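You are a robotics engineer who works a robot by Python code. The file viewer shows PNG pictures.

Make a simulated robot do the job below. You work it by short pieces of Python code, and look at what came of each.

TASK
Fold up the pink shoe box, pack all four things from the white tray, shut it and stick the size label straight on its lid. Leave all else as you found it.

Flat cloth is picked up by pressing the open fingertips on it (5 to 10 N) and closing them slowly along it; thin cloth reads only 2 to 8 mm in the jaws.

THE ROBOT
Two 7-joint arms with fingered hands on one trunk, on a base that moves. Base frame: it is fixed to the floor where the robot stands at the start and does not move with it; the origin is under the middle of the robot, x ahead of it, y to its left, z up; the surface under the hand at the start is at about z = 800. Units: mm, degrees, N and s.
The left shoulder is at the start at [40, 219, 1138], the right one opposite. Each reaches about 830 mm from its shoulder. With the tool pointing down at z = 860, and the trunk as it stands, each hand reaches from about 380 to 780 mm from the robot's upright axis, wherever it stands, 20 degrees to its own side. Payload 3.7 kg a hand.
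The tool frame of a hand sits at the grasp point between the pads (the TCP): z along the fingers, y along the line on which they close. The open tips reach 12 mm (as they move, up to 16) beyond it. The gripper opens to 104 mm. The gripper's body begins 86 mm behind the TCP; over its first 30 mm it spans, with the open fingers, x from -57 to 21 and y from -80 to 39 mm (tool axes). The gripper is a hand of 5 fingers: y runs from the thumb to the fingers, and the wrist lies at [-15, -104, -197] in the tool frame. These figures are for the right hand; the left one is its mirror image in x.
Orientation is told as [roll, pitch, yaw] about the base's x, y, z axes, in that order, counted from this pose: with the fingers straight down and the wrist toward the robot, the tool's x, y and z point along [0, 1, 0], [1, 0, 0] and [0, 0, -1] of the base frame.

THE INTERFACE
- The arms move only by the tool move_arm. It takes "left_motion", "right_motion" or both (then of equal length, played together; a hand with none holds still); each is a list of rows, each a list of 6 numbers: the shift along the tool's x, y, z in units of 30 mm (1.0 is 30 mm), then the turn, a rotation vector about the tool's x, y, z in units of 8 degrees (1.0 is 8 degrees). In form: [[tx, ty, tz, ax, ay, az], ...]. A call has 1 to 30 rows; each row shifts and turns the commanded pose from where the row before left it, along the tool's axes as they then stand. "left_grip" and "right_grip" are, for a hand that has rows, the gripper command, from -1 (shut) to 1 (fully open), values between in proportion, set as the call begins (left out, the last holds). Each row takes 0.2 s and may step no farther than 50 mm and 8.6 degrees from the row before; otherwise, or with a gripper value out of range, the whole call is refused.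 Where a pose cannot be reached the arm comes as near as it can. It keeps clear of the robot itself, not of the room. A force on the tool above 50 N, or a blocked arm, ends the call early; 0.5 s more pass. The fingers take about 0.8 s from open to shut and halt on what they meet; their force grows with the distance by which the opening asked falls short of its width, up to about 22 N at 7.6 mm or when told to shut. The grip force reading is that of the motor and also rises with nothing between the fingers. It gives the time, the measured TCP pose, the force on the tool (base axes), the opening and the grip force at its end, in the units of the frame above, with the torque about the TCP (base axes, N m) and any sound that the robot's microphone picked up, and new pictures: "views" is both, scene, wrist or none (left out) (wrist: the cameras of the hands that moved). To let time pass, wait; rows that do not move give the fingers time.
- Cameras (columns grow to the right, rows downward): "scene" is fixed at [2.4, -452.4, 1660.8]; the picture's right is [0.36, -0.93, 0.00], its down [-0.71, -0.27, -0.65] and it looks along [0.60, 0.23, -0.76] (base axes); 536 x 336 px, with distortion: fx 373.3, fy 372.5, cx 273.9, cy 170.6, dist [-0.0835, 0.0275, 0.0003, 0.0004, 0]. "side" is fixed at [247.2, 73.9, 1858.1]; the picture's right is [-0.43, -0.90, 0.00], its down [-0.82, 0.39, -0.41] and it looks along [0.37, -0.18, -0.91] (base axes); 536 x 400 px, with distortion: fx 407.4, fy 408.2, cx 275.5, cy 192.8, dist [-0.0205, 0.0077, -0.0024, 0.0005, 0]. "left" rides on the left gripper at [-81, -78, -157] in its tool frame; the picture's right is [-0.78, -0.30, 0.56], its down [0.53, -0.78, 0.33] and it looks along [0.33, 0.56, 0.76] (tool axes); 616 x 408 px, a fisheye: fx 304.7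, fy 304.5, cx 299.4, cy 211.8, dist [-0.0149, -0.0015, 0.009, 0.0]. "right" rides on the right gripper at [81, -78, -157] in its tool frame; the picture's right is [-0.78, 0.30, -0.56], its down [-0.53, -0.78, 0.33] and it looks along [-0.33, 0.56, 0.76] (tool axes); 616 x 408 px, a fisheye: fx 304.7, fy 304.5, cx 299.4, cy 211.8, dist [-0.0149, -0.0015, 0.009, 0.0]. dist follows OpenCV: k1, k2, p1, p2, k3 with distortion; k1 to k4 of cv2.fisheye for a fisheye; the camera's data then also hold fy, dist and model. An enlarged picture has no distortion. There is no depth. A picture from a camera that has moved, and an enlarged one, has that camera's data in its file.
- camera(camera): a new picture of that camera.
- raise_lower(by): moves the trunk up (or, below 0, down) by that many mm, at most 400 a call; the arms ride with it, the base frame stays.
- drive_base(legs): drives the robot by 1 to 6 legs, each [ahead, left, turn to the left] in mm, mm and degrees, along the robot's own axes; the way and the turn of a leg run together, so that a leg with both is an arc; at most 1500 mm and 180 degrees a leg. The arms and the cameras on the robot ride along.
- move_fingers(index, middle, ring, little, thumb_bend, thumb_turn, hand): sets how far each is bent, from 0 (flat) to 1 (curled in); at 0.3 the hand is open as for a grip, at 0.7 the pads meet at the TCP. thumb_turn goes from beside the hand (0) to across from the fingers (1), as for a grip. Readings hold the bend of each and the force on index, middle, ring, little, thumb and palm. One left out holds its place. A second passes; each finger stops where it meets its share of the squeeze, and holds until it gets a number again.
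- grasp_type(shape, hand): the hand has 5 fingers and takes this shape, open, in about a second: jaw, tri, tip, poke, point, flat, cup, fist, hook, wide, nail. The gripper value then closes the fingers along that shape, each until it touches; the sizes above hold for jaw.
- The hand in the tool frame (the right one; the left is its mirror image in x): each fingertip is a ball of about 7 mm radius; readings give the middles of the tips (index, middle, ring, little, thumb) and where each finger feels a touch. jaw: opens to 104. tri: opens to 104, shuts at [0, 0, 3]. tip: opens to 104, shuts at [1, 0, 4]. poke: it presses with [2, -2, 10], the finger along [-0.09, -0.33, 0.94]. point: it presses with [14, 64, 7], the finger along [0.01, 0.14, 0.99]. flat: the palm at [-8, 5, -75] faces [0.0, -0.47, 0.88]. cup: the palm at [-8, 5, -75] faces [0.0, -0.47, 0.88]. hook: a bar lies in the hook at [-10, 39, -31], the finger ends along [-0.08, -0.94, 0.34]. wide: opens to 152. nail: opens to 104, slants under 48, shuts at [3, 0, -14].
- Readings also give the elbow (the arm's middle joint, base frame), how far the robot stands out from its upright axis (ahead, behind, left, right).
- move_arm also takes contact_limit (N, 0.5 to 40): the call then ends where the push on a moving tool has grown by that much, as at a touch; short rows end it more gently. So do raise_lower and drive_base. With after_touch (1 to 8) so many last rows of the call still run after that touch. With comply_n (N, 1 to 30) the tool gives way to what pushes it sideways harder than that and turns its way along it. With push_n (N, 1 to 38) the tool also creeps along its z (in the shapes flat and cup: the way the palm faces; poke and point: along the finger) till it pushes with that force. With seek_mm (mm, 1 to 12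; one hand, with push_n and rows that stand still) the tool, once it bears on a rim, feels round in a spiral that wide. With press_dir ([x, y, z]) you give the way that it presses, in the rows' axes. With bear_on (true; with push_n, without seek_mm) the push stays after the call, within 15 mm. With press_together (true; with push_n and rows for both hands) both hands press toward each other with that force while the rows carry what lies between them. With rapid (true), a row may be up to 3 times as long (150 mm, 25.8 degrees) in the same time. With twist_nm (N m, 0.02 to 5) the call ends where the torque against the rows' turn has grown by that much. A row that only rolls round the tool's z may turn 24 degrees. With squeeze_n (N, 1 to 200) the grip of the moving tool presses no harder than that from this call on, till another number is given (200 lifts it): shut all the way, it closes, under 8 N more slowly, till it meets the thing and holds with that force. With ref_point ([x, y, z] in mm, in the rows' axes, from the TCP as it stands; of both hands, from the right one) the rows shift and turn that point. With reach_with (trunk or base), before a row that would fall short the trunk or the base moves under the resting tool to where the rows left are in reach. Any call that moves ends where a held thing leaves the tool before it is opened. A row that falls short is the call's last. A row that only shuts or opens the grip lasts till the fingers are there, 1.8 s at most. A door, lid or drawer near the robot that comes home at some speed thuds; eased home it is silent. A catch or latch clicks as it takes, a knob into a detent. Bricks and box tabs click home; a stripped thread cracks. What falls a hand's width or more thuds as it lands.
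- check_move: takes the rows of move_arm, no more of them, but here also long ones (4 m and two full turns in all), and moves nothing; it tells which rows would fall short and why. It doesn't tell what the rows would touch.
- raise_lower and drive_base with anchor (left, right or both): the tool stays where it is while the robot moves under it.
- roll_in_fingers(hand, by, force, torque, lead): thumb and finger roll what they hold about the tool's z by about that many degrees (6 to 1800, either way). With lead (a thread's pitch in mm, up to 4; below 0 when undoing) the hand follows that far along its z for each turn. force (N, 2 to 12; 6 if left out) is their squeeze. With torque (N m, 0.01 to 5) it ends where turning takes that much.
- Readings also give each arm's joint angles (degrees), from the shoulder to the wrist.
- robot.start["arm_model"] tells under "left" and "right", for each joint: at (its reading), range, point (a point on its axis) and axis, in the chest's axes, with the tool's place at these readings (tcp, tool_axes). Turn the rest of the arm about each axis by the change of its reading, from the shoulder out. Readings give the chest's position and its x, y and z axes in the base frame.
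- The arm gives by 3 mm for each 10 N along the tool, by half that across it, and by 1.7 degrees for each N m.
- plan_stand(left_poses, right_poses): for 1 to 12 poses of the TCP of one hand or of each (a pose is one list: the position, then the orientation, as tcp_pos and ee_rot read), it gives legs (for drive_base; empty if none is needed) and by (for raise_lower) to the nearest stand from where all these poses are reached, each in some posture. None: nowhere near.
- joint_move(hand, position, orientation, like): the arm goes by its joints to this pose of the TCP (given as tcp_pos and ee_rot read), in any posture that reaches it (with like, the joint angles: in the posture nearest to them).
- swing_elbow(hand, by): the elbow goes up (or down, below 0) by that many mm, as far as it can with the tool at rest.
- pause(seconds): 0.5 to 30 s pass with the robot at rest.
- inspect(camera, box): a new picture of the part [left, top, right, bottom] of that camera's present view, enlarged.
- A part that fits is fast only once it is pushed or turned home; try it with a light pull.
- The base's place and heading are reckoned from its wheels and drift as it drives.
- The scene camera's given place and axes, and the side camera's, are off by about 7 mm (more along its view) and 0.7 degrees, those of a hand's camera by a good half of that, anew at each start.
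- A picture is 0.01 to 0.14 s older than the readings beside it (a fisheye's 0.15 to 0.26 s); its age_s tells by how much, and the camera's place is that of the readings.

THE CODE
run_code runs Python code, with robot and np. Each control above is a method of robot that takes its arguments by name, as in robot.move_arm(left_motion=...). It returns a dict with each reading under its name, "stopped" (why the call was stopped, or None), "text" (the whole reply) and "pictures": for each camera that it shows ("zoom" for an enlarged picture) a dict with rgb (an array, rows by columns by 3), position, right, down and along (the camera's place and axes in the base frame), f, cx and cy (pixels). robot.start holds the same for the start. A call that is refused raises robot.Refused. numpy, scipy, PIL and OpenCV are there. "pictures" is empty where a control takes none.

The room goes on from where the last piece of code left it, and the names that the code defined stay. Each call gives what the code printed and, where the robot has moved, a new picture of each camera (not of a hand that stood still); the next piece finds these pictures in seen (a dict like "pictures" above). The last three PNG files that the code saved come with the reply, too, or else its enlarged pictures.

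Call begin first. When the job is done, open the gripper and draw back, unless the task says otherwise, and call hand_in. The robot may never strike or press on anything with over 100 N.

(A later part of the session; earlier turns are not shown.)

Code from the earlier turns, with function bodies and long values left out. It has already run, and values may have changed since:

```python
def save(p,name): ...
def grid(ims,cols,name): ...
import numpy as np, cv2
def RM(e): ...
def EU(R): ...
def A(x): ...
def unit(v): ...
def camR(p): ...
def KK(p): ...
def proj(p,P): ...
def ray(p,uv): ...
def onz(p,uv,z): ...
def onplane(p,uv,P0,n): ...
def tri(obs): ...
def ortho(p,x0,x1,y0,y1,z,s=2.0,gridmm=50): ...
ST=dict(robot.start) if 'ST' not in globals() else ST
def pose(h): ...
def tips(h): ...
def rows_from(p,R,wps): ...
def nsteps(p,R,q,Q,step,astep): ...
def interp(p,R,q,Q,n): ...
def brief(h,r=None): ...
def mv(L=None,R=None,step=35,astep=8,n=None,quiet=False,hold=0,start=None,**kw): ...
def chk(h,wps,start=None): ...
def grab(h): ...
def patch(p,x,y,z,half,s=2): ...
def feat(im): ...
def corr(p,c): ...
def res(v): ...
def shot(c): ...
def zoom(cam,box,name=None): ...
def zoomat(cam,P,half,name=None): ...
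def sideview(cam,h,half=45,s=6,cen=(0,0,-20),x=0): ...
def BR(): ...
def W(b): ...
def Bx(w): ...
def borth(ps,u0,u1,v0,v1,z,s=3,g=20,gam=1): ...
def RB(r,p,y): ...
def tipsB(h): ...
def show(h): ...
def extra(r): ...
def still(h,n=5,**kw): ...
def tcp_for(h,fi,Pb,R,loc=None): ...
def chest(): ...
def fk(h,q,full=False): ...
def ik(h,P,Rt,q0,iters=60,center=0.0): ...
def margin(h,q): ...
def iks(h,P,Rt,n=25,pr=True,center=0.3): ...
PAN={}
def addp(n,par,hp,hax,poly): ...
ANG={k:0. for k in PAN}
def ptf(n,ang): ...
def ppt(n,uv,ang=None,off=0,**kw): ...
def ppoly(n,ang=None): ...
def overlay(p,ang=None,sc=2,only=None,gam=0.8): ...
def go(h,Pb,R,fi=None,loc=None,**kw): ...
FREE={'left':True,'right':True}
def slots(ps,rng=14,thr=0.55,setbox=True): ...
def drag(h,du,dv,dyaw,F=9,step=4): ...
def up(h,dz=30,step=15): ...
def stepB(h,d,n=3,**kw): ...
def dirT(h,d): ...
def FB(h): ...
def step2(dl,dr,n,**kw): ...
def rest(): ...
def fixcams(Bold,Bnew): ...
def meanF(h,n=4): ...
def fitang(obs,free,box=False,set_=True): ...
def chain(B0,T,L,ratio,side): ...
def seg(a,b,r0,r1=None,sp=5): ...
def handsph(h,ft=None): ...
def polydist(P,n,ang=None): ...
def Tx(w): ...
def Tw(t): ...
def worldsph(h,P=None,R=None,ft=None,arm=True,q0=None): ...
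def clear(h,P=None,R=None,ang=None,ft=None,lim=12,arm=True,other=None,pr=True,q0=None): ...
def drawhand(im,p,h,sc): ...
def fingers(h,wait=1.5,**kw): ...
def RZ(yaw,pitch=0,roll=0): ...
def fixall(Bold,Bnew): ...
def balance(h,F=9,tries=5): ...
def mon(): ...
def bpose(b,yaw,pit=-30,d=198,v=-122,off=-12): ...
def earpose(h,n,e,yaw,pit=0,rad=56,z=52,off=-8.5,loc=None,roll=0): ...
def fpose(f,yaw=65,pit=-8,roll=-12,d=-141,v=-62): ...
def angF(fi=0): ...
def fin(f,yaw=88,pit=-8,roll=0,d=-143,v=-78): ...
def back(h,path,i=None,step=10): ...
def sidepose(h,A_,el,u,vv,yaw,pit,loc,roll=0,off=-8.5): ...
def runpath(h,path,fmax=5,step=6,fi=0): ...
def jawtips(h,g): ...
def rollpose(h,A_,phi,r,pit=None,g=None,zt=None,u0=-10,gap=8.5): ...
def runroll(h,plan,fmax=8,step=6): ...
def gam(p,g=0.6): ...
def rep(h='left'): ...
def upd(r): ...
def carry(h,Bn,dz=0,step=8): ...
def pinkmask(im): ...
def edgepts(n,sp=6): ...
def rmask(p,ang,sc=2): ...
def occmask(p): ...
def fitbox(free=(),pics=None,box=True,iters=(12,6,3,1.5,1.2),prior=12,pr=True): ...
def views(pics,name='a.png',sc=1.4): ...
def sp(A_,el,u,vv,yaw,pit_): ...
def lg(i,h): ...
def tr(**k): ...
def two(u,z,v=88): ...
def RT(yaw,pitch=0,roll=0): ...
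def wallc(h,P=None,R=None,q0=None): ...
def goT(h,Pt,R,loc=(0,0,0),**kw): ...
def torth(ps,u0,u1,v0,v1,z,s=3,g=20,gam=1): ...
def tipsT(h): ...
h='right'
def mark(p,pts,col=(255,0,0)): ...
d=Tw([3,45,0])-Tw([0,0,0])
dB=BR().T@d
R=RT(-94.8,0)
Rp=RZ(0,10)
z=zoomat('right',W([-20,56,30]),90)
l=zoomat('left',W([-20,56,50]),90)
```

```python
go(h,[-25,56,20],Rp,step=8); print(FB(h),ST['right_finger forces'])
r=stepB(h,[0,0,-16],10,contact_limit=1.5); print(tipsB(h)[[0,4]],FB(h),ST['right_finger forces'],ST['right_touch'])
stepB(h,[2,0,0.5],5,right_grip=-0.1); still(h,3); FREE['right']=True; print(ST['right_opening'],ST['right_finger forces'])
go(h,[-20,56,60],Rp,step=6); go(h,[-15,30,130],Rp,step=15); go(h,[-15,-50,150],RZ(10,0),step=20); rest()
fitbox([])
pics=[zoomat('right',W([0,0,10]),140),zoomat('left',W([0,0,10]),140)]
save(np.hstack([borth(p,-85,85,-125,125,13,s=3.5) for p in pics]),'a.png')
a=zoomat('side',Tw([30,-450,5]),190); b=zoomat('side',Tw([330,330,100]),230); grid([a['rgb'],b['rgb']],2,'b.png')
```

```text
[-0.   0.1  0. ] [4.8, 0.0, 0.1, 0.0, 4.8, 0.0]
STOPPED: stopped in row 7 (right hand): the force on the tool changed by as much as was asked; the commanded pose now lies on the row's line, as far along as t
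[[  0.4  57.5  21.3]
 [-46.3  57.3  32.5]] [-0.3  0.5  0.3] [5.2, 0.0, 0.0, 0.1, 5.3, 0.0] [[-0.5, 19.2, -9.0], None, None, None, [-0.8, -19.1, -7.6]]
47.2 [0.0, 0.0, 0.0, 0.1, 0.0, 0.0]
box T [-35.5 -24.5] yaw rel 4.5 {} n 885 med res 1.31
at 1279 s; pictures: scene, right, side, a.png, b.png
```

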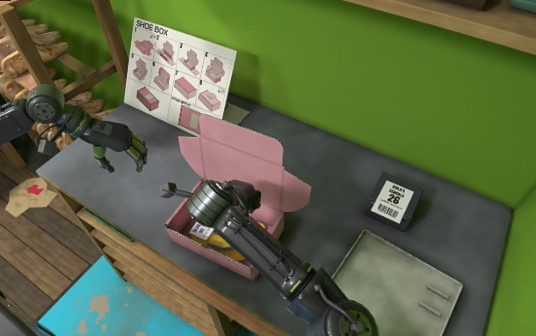

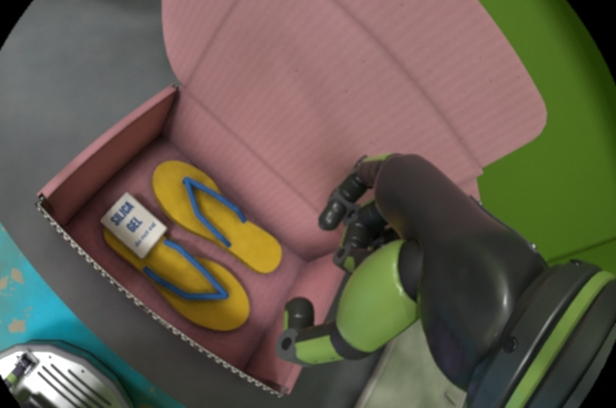

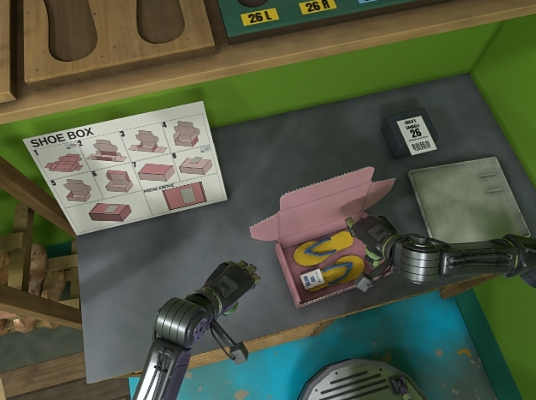

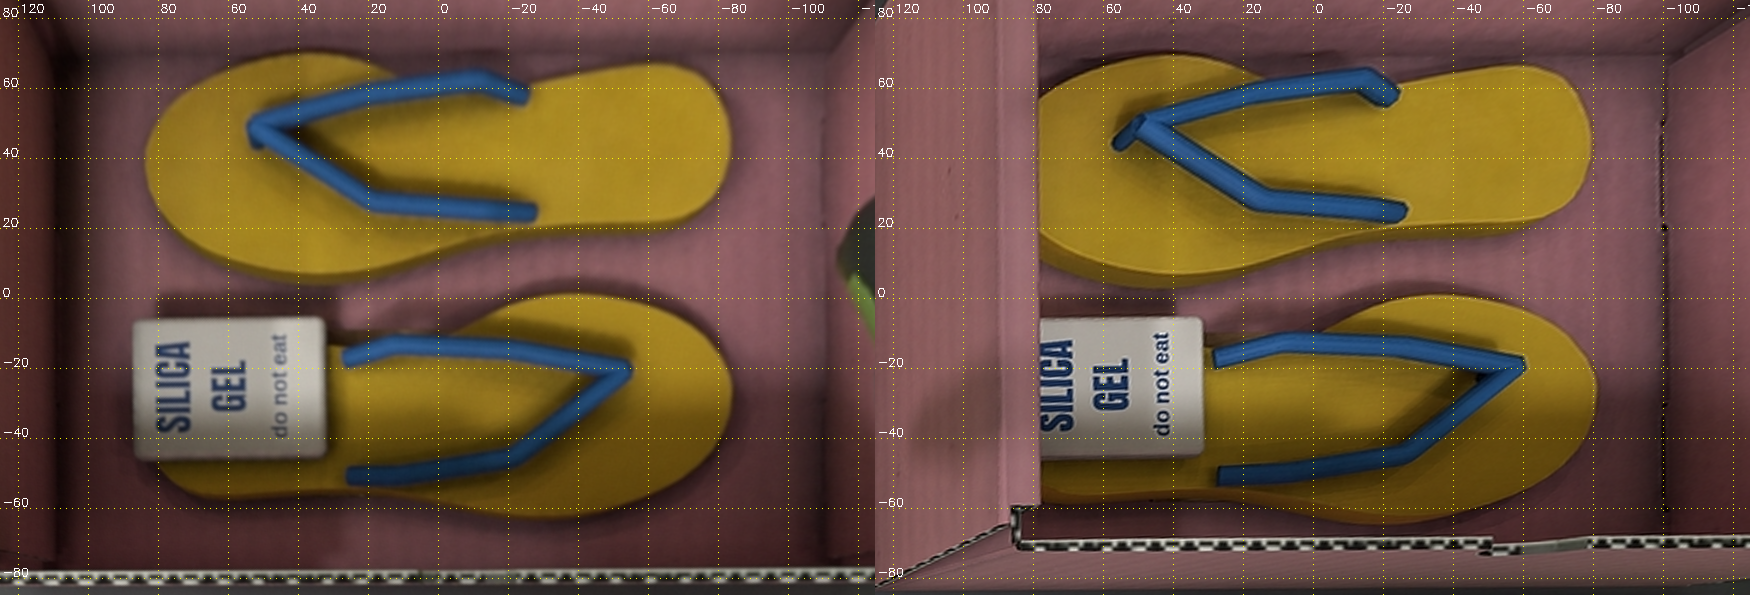

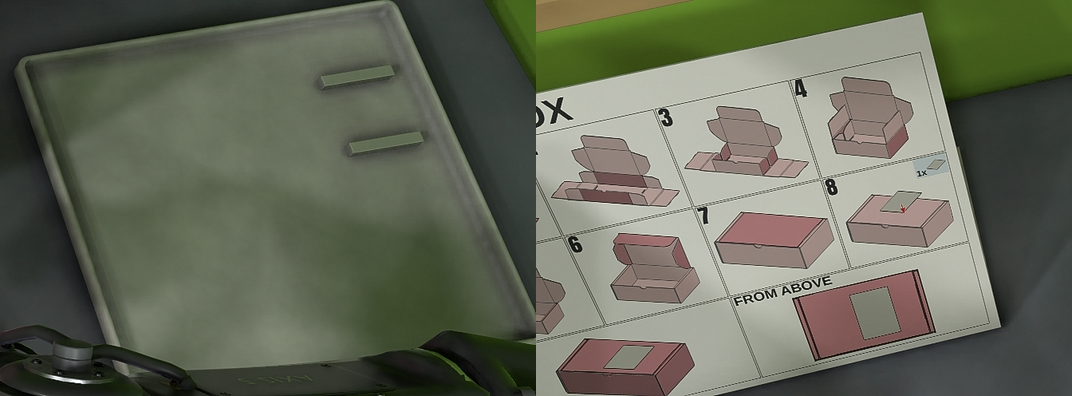

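```python
for n in('B','lid','wR','T','F'): print(n,PAN[n]['hp'],PAN[n]['poly'][:,:2].tolist())
go('right',[-40,-250,170],RZ(40,0),step=25); rest()
pics=fitbox(['lid','wL','wR','T','F','B'])
a=zoomat('right',W([88,-140,150]),110); b=zoomat('left',W([88,140,150]),110)
grid([overlay(a,sc=1.4),overlay(b,sc=1.4)],2,'a.png')
```

```text
B [79.   0.   1.4] [[79.0, -120.3], [157.0, -120.3], [157.0, 120.3], [79.0, 120.3]]
lid [157.    0.    1.4] [[157.0, -112.3], [310.5, -112.3], [310.5, 112.3], [157.0, 112.3]]
wR [   0.  -112.3    1.4] [[159.5, -112.3], [162.0, -123.0], [172.0, -142.0], [195.0, -164.0], [224.5, -181.0], [280.0, -181.0], [303.5, -112.3]]
T [310.5   0.    1.4] [[310.5, -107.0], [362.0, -107.0], [376.0, -101.0], [382.0, -87.0], [382.0, 87.0], [376.0, 101.0], [362.0, 107.0], [310.5, 107.0]]
F [-79.    0.    1.4] [[-79.0, -120.3], [-156.5, -120.3], [-156.5, -10.5], [-146.0, 0.0], [-156.5, 10.5], [-156.5, 120.3], [-79.0, 120.3]]
box T [-36.  -24.5] yaw rel 4.3 {'lid': -2.4, 'wL': 0.0, 'wR': -1.6, 'T': 1.9, 'F': 89.7, 'B': 85.8} n 1109 med res 1.04
at 1282 s; pictures: scene, right, side, a.png
```

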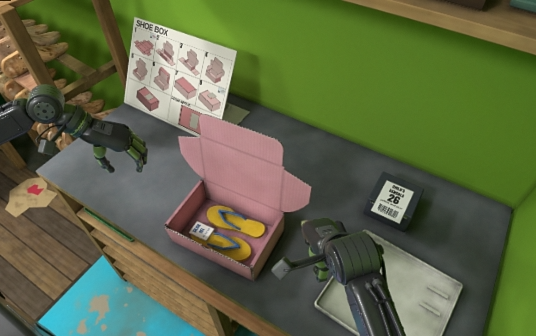

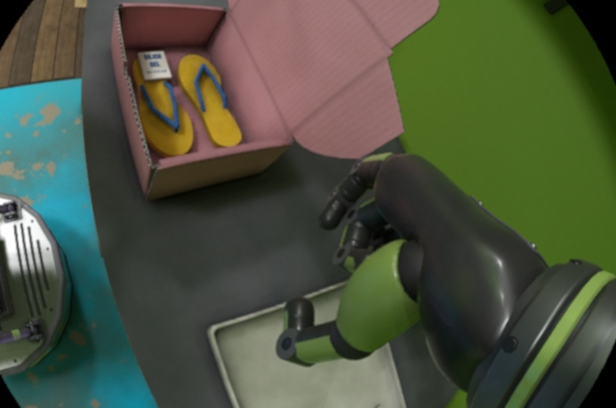

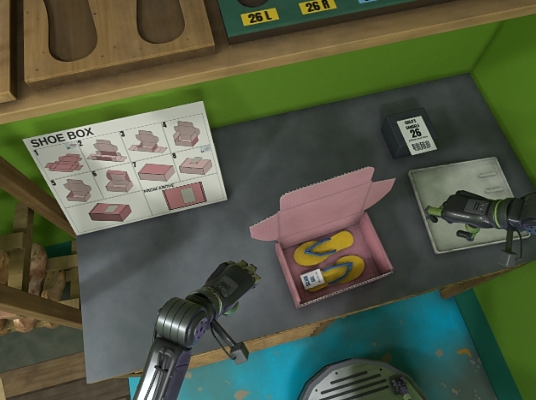

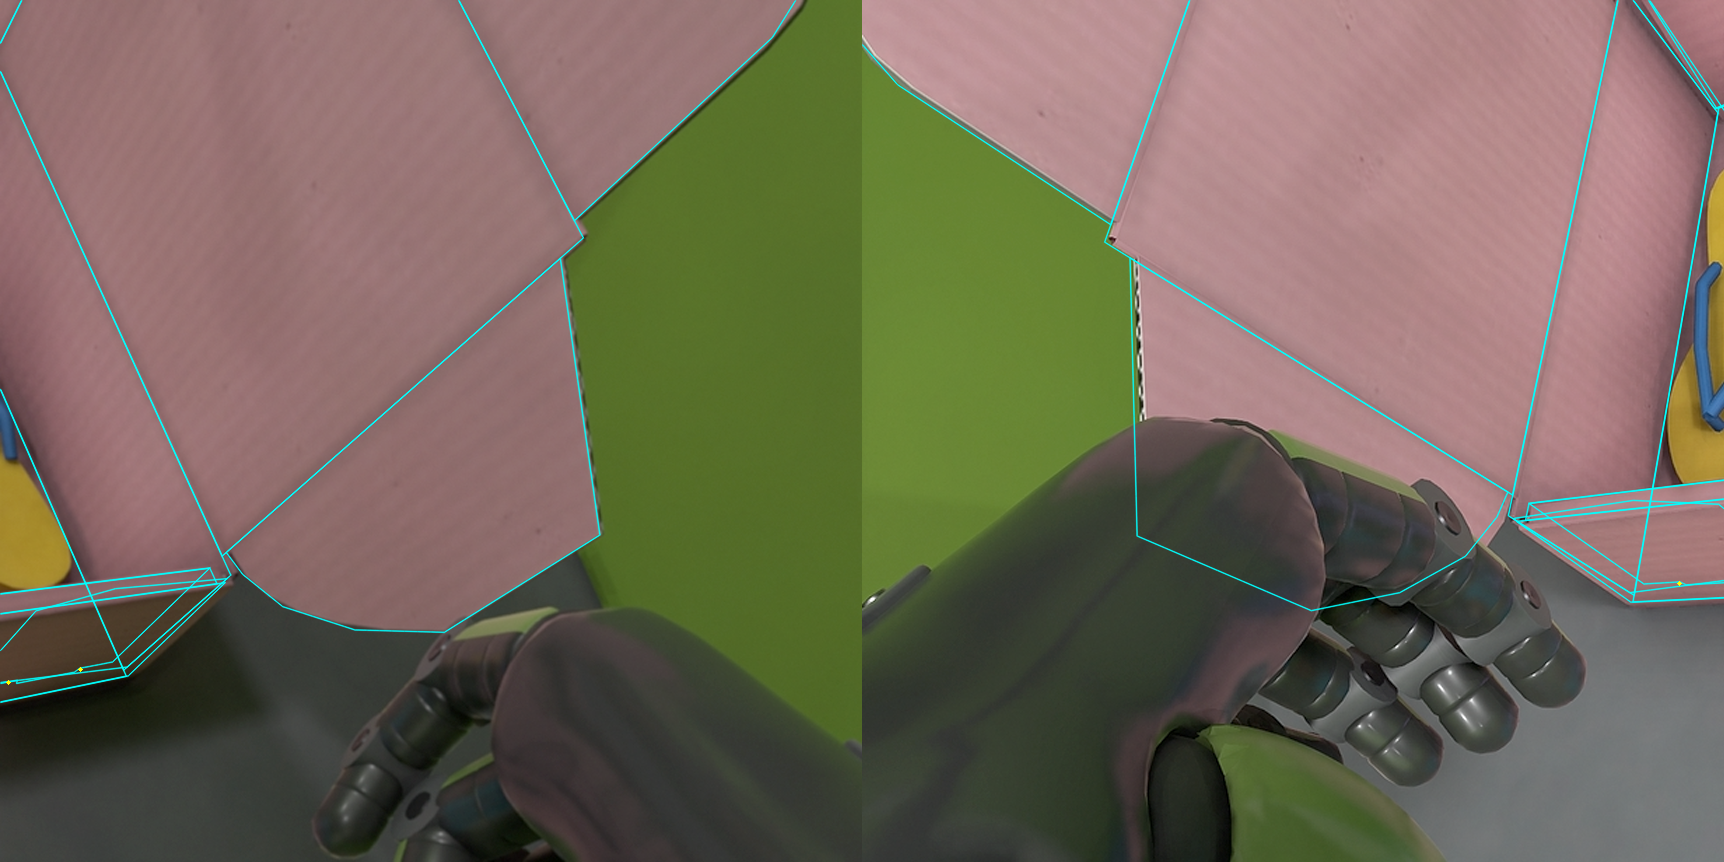

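```python
ANG['B']=87; ANG['lid']=-3.8; ANG['F']=88.5
def wingpose(h,th,s=68,r=50,yaw=70,pit=-45,dl=None,lid0=None,thy=33,gain=0.85):
    k='L' if h=='left' else 'R'; sv=1 if k=='L' else -1
    if dl is None: dl=gain*min(max(th,0),thy)*(s/r)*np.cos(np.radians(th))/1.57
    a=dict(ANG); a['w'+k]=th; a['lid']=(LID0 if lid0 is None else lid0)+dl
    R=RZ(-sv*yaw,pit); loc=[13.5*(-sv),62,0]
    Pb=ppt('w'+k,(157+s,sv*(112.3+r)),a,off=-8)
    return tcp_for(h,0,Pb,R,loc),R,a,Pb
LID0=ANG['lid']
upd(robot.grasp_type(shape='point',hand='right')); upd(robot.grasp_type(shape='tip',hand='left')); still('left',10,left_grip=-0.04,squeeze_n=200); print(ST['right_fingertips'],ST['left_fingertips'])
RH=RZ(-78,0); PH=W([4.5,-3.5,15]); oth,_=worldsph('left',PH,RH)
print('hold',end=' '); clear('left',PH,RH,lim=15)
a=dict(ANG); a['lid']+=22; clear('left',PH,RH,a,lim=25)
for th in(-20,0,15,33,50,70,90,105,121):
    P,R,a,Pb=wingpose('right',th)
    if th<0: a=dict(ANG)
    print(th,round(a['lid']),np.round(Pb),end=' '); clear('right',P,R,a,other=oth,lim=14); 
print(wallc('right',*wingpose('right',-20)[:2]),wallc('right',*wingpose('right',50)[:2]))
```

```text
[[14.4, 63.6, -1.0], [-10.0, -6.7, -56.4], [-24.8, -10.3, -62.7], [-36.9, -11.0, -66.7], [17.5, 31.4, -26.6]] [[-1.1, 32.2, 4.3], [8.4, -2.8, -47.3], [25.2, -7.2, -55.1], [36.6, -8.5, -62.4], [-0.8, -33.1, 2.6]]
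hold IK e=0.000 m=51 j4=85  index/floor 1 thumb/floor 3 index/table 4 thumb/table 5
IK e=0.000 m=51 j4=85  index/floor 1 flange/lid 2 flange/T 2 fore/lid 2 fore/T 2 thumb/floor 3 flange/wL 3 fore/wL 3 index/table 4
-20 -4 [ 116. -157.  144.] IK e=0.000 m=34 j4=41  index/wR 2 thumb/wR 6
0 -4 [  99. -162.  146.] IK e=0.000 m=35 j4=49  index/wR -8 thumb/wR 12
15 7 [  73. -163.  147.] IK e=0.000 m=37 j4=60  index/wR -1 thumb/wR 13
33 17 [  47. -159.  141.] IK e=0.000 m=40 j4=69  index/wR -0
50 12 [  40. -151.  141.] IK e=0.000 m=41 j4=72  index/wR -1
70 5 [  37. -137.  146.] IK e=0.000 m=44 j4=75  index/wR -1
90 -4 [  41. -120.  153.] IK e=0.000 m=45 j4=76  index/wR -1
105 -10 [  49. -107.  157.] IK e=0.000 m=47 j4=75  index/wR -0
121 -16 [ 61. -93. 159.] IK e=0.000 m=46 j4=73  index/wR 0
wall fore 196 elbow 219 e=0.000 m=34 wall elbow 175 elbow 175 e=0.000 m=41
at 1288 s; pictures: scene, right, side
```

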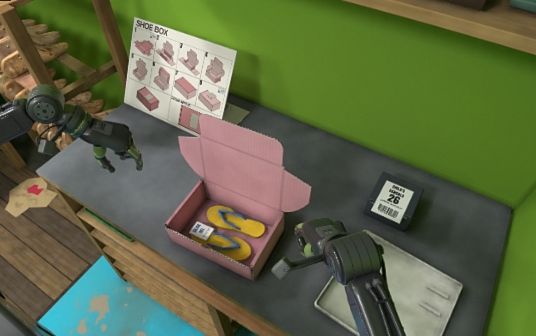

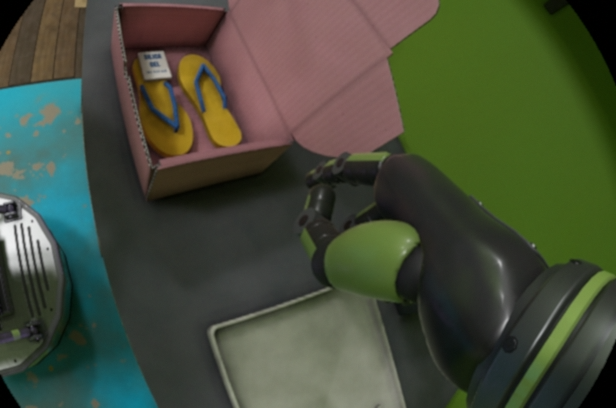

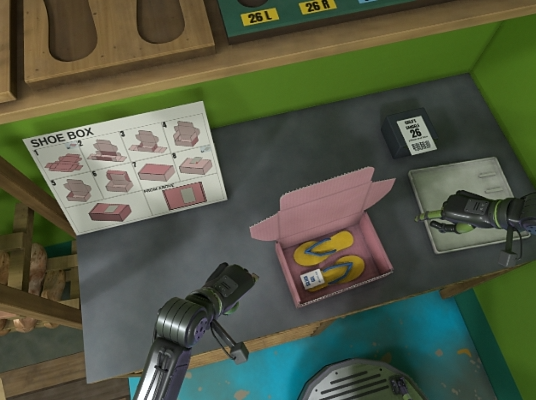

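```python
h='left'; RH=RZ(-78,0,12); loc=[-1,-0.5,3.5]
PH=tcp_for(h,0,[4.5,-3.5,11],RH,loc); clear(h,PH,RH,a,lim=25); a=dict(ANG); a['lid']+=22; clear(h,PH,RH,a,lim=25)
go(h,[-30,150,170],RH,loc=loc,step=25); go(h,[4.5,-3.5,140],RH,loc=loc,step=25); go(h,[4.5,-3.5,36],RH,loc=loc,step=15); print(tipsB(h)[[0,4]],FB(h))
r=stepB(h,[0,0,-28],14,contact_limit=2.5); print(tipsB(h)[[0,4]],FB(h),ST['left_finger forces'])
balance(h,13); show(h)
oth,_=worldsph('left')
h='right'
P,R,a,Pb=wingpose(h,-22,yaw=78)
pre=[(W([0,-290,150]),RZ(60,-30)),(P+BR()@A([-14,-65,5]),R),(P,R)]
for P_,R_ in pre: clear(h,P_,R_,lim=14)
mv(R=pre[:2],step=22,quiet=True); mv(R=pre[2],step=8,quiet=True,hold=2); print(tipsB(h)[0],FB(h),ST['right_finger forces'])
```

```text
IK e=0.000 m=49 j4=95  index/floor 1 thumb/floor 2 index/table 3 thumb/table 4
IK e=0.000 m=49 j4=95  index/floor 1 thumb/floor 2 index/table 3 thumb/table 4
[[ 12.8 -36.7  34.9]
 [ -1.1  27.1  36.6]] [-0.   1.2 -0.2]
STOPPED: stopped in row 13 (left hand): the force on the tool changed by as much as was asked; the commanded pose now lies on the row's line, as far along as t
[[ 13.9 -34.9  11.4]
 [ -0.1  28.9  13.1]] [-1.1  0.4  0.4] [0.0, 0.1, 0.0, 0.0, 0.0, 0.0]
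  fingers 5.4 thumb 9.2;
left tcpB [ 6.5 -6.  16.5] rotB [ 12.2   0.  -77.8] FB [-2.9  0.9 14.6] ff [5.3 0.1 0.  0.  9.2 0.1] 
   tipsB [[14.0, -36.1, 12.6], [4.2, -3.7, 64.5], [17.7, 3.8, 75.7], [26.8, 7.1, 85.2], [0.7, 27.2, 13.6]]
IK e=0.000 m=49 j4=90  
IK e=0.063 m=19 j4=22  
IK e=0.035 m=21 j4=23  index/wR 7 thumb/wR 10
  > right hand out of reach, approached as far as the arm can: row 11 (row 11: the arm is stretched; short by 11.0 mm and 2.0 degrees)
  > right hand out of reach, approached as far as the arm can: row 5 (row 5: the arm is stretched; short by 8.0 mm and 0.0 degrees)
[ 101.3 -188.8  151.1] [0.7 0.2 1.1] [0.1, 0.0, 0.1, 0.1, 0.0, 0.0]
at 1304 s; pictures: scene, right, left, side
```

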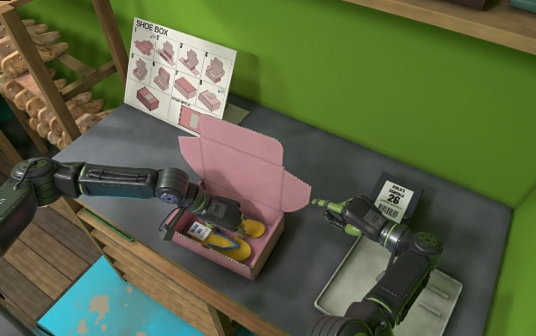

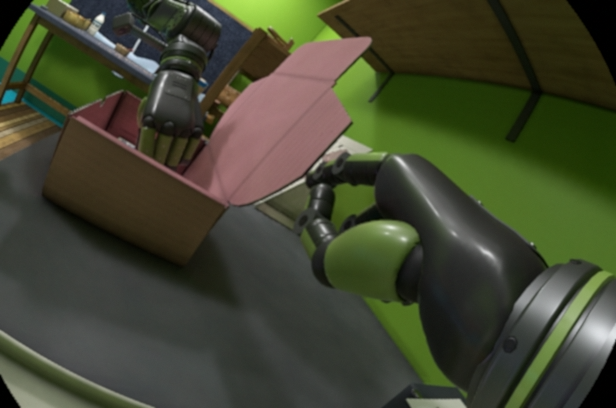

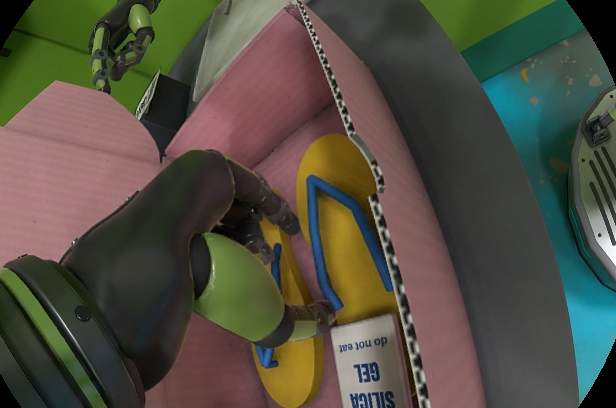

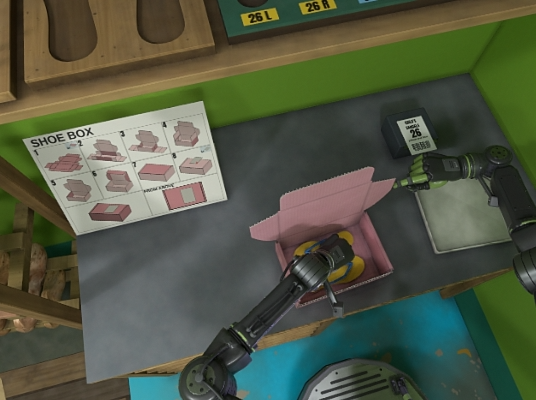

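```python
h='right'; locR=[13.5,62,0]; R=RZ(68,-42)
pp=[(tcp_for(h,0,p_,R,locR),R) for p_ in([104,-196,150],[117,-186,148],[120,-160,146])]
for P_,R_ in pp: clear(h,P_,R_,lim=14)
for P_,R_ in pp: mv(R=(P_,R_),step=8,quiet=True,hold=2); print(tipsB(h)[0],FB(h),ST['right_finger forces'])
def runwing(h,ths,fmax=6,**kw):
    o='left' if h=='right' else 'right'
    for th in ths:
        P,R,a,Pb=wingpose(h,th,**kw); r=mv(**{h[0].upper():(P,R)},step=6,quiet=True,hold=2); f=FB(h)
        print(th,tipsB(h)[0],f,ST[h+'_finger forces'],ST[h+'_touch'][0],'| o',FB(o))
        ANG.update(a)
        if np.linalg.norm(f)>fmax or (r.get('stopped') and 'held' not in r['stopped']): print('GUARD'); return th
runwing(h,[0,15,33,50],yaw=68,pit=-42); rest()
pics=fitbox(['lid','wR'],box=False); views(pics)
```

```text
IK e=0.000 m=34 j4=49  index/wR 9
IK e=0.000 m=34 j4=44  index/wR 14
IK e=0.000 m=37 j4=47  index/wR 5 thumb/wR 9
[ 105.9 -195.5  152. ] [ 0.   0.  -0.6] [0.1, 0.1, 0.1, 0.1, 0.0, 0.0]
[ 114.9 -183.5  150.3] [-0.3 -0.  -0.2] [0.0, 0.1, 0.0, 0.0, 0.0, 0.0]
[ 119.6 -161.8  148. ] [ 0.2 -0.5  0.6] [0.0, 0.0, 0.1, 0.1, 0.0, 0.0]
0 [  98.7 -163.2  145.3] [1.  0.4 0.7] [0.8, 0.0, 0.0, 0.0, 0.0, 0.0] [21.2, 57.4, -27.0] | o [-1.4  0.7 12.4]
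15 [  74.7 -161.8  147.6] [ 1.7 -0.3 -0.3] [1.5, 0.1, 0.1, 0.1, 0.0, 0.0] [20.8, 58.2, -19.4] | o [-0.7  1.  13.9]
33 [  44.7 -158.3  140. ] [ 3.2 -0.   0.8] [2.9, 0.1, 0.0, 0.0, 0.0, 0.0] [19.0, 65.8, 4.0] | o [-0.8  0.7 10.5]
50 [  41.7 -152.1  139.6] [ 2.1 -2.5 -0.5] [3.0, 0.0, 0.0, 0.0, 0.1, 0.1] [18.7, 67.4, 5.2] | o [-1.8 -0.2 14.2]
box T [-36.  -24.5] yaw rel 4.3 {'lid': 12.8, 'wR': 54.0} n 779 med res 0.89
at 1314 s; pictures: scene, right, side, a.png
```

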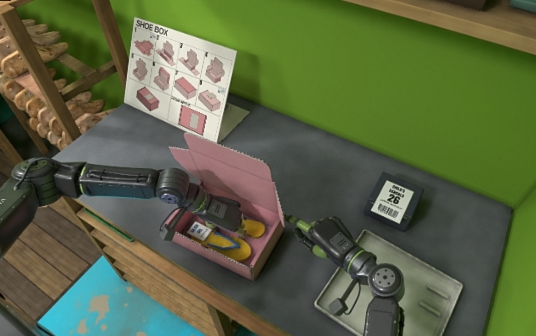

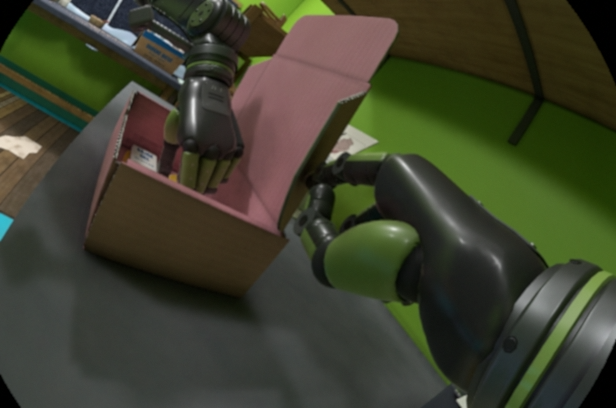

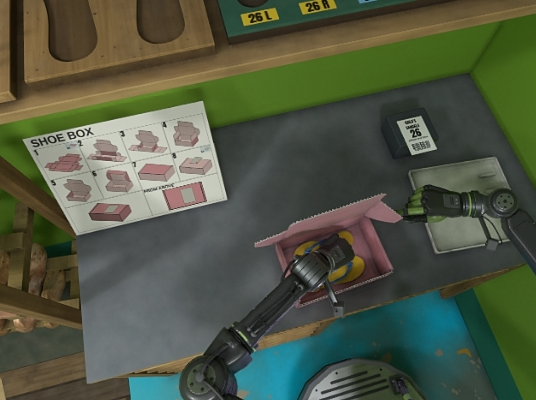

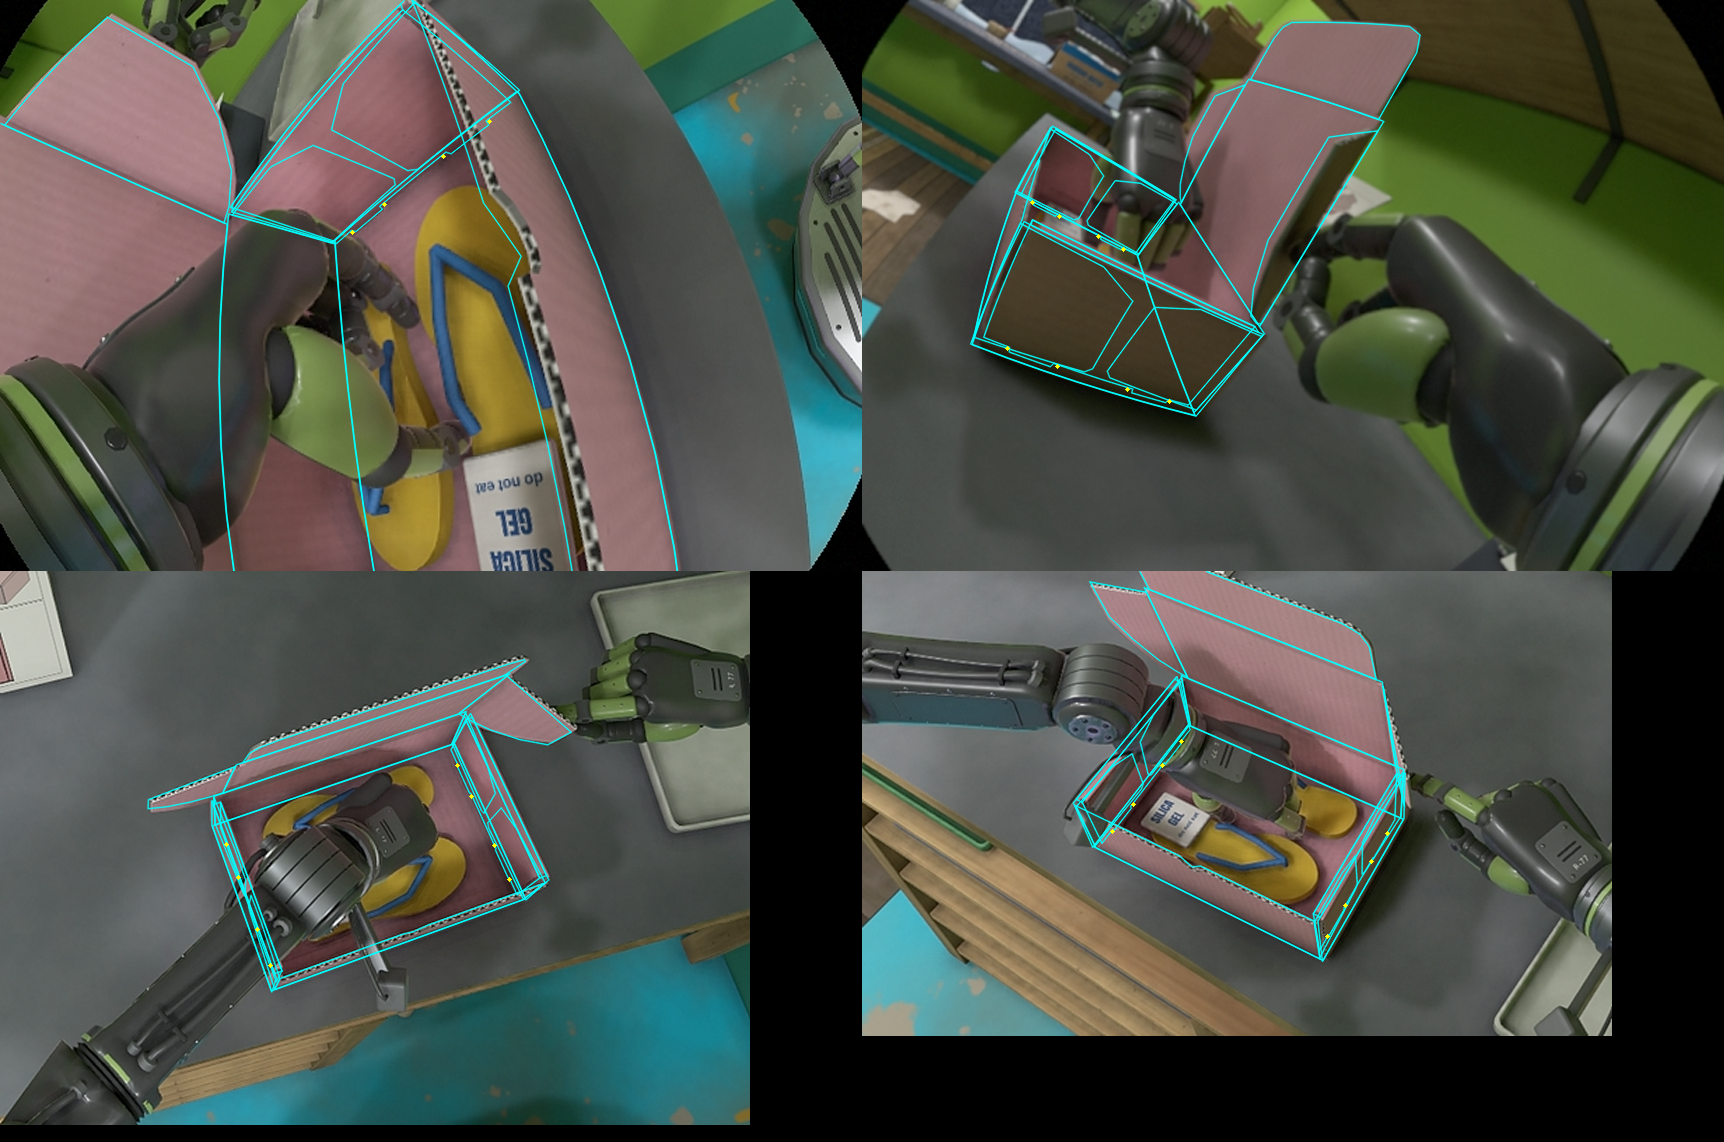

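```python
ANG['F']=86.5
runwing(h,[70,85,100],yaw=68,pit=-42); rest()
pics=fitbox(['lid','wR'],box=False)
P,R,a,Pb=wingpose(h,50,yaw=68,pit=-42,dl=0); mv(R=[wingpose(h,80,yaw=68,pit=-42,dl=0)[:2],(P,R)],step=8,quiet=True,hold=2); rest()
ANG['wR']=70; ANG['lid']=-2
pics=fitbox(['lid','wR'],box=False); views(pics)
```

```text
70 [  37.5 -134.5  145.1] [ 0.8 -1.7  0.2] [2.4, 0.0, 0.1, 0.0, 0.0, 0.0] [18.6, 68.6, 4.9] | o [-1.3  2.6 13.8]
85 [  36.3 -121.1  152.1] [ 0.6 -2.1  0. ] [1.9, 0.1, 0.0, 0.1, 0.1, 0.0] [19.0, 67.3, 5.0] | o [-1.9  1.4 12.7]
100 [  45.2 -110.6  156.2] [-0.8 -1.8 -0.5] [1.7, 0.0, 0.0, 0.0, 0.0, 0.0] [18.6, 68.9, 5.4] | o [-2.   0.5 13. ]
box T [-36.  -24.5] yaw rel 4.3 {'lid': 0.3, 'wR': 105.1} n 711 med res 1.03
box T [-36.  -24.5] yaw rel 4.3 {'lid': 2.2, 'wR': 68.1} n 673 med res 1.05
at 1322 s; pictures: scene, right, side, a.png
```

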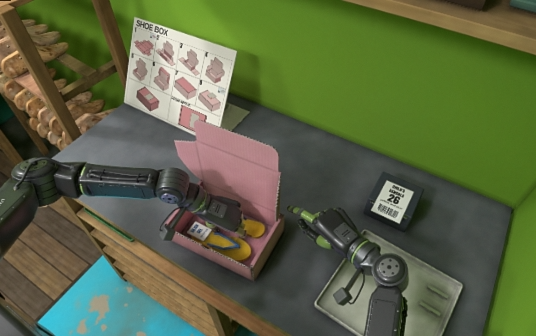

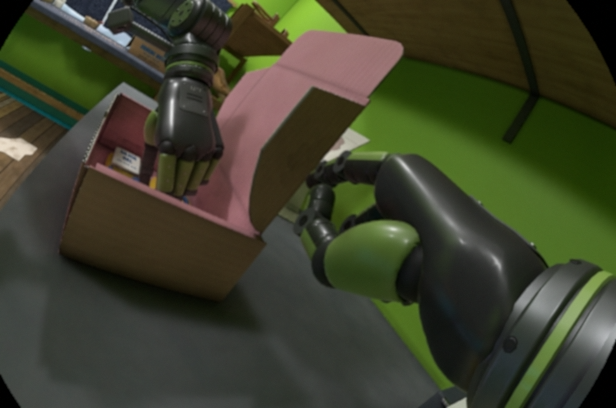

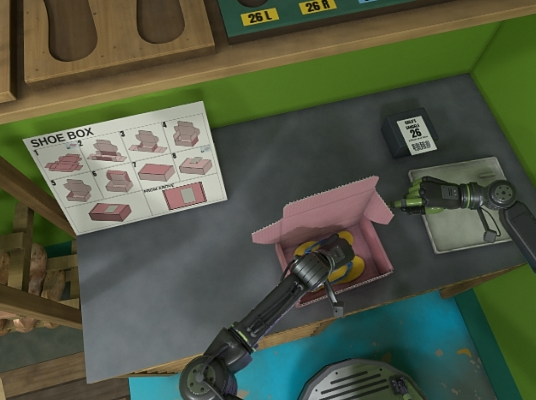

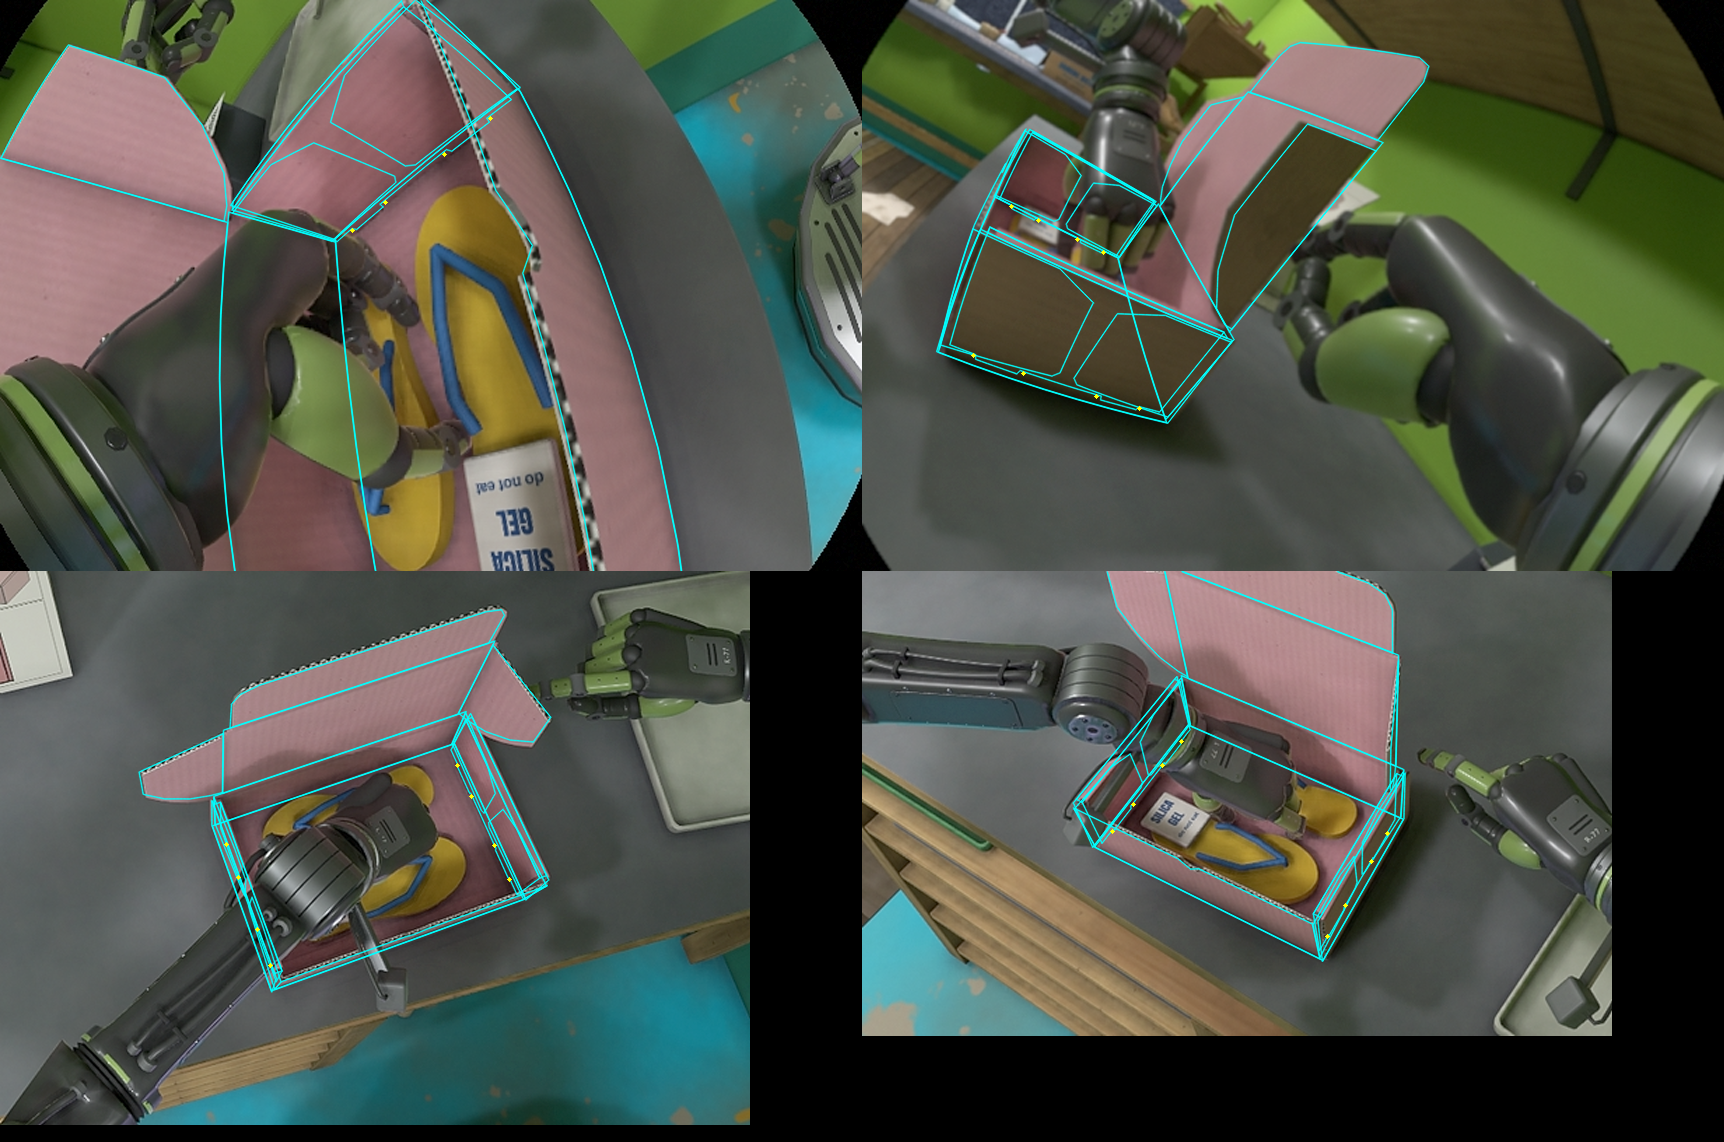

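```python
LID0=2
runwing(h,[70,90,105,115,122],yaw=68,pit=-42,gain=0.45,r=52,s=74); rest()
pics=fitbox(['lid','wR'],box=False)
mv(R=[wingpose(h,t_,yaw=68,pit=-42,dl=0,r=52,s=74)[:2] for t_ in(100,80,65)],step=8,quiet=True,hold=2); rest()
ANG['wR']=88; ANG['lid']=0
pics=fitbox(['lid','wR'],box=False); views(pics)
```

```text
70 [  33.4 -136.1  151.3] [ 0.1 -0.2  0.5] [0.1, 0.1, 0.0, 0.0, 0.0, 0.0] [17.7, 69.8, 4.7] | o [-1.5 -0.1 13.2]
90 [  32.3 -119.6  152.6] [ 0.2 -2.   0. ] [1.2, 0.0, 0.0, 0.0, 0.0, 0.0] [18.5, 67.3, 4.6] | o [-1.9 -0.6 12.7]
105 [  36.7 -106.9  157.7] [-0.  -1.8 -0.8] [1.9, 0.0, 0.0, 0.0, 0.0, 0.1] [9.6, 68.6, 4.9] | o [-0.9  0.4 13.1]
115 [ 41.1 -98.3 158. ] [-0.1 -2.3 -0.5] [2.4, 0.0, 0.1, 0.1, 0.1, 0.0] [9.8, 68.9, 4.1] | o [-0.1  0.4 12.1]
122 [ 46.4 -90.5 160.1] [-1.1 -2.3  0.1] [2.7, 0.0, 0.0, 0.0, 0.0, 0.1] [9.9, 69.1, 4.6] | o [-0.7  0.1 13.2]
box T [-36.  -24.5] yaw rel 4.3 {'lid': 0.1, 'wR': 132.6} n 740 med res 1.10
box T [-36.  -24.5] yaw rel 4.3 {'lid': 2.2, 'wR': 90.8} n 729 med res 0.89
at 1333 s; pictures: scene, right, side, a.png
```

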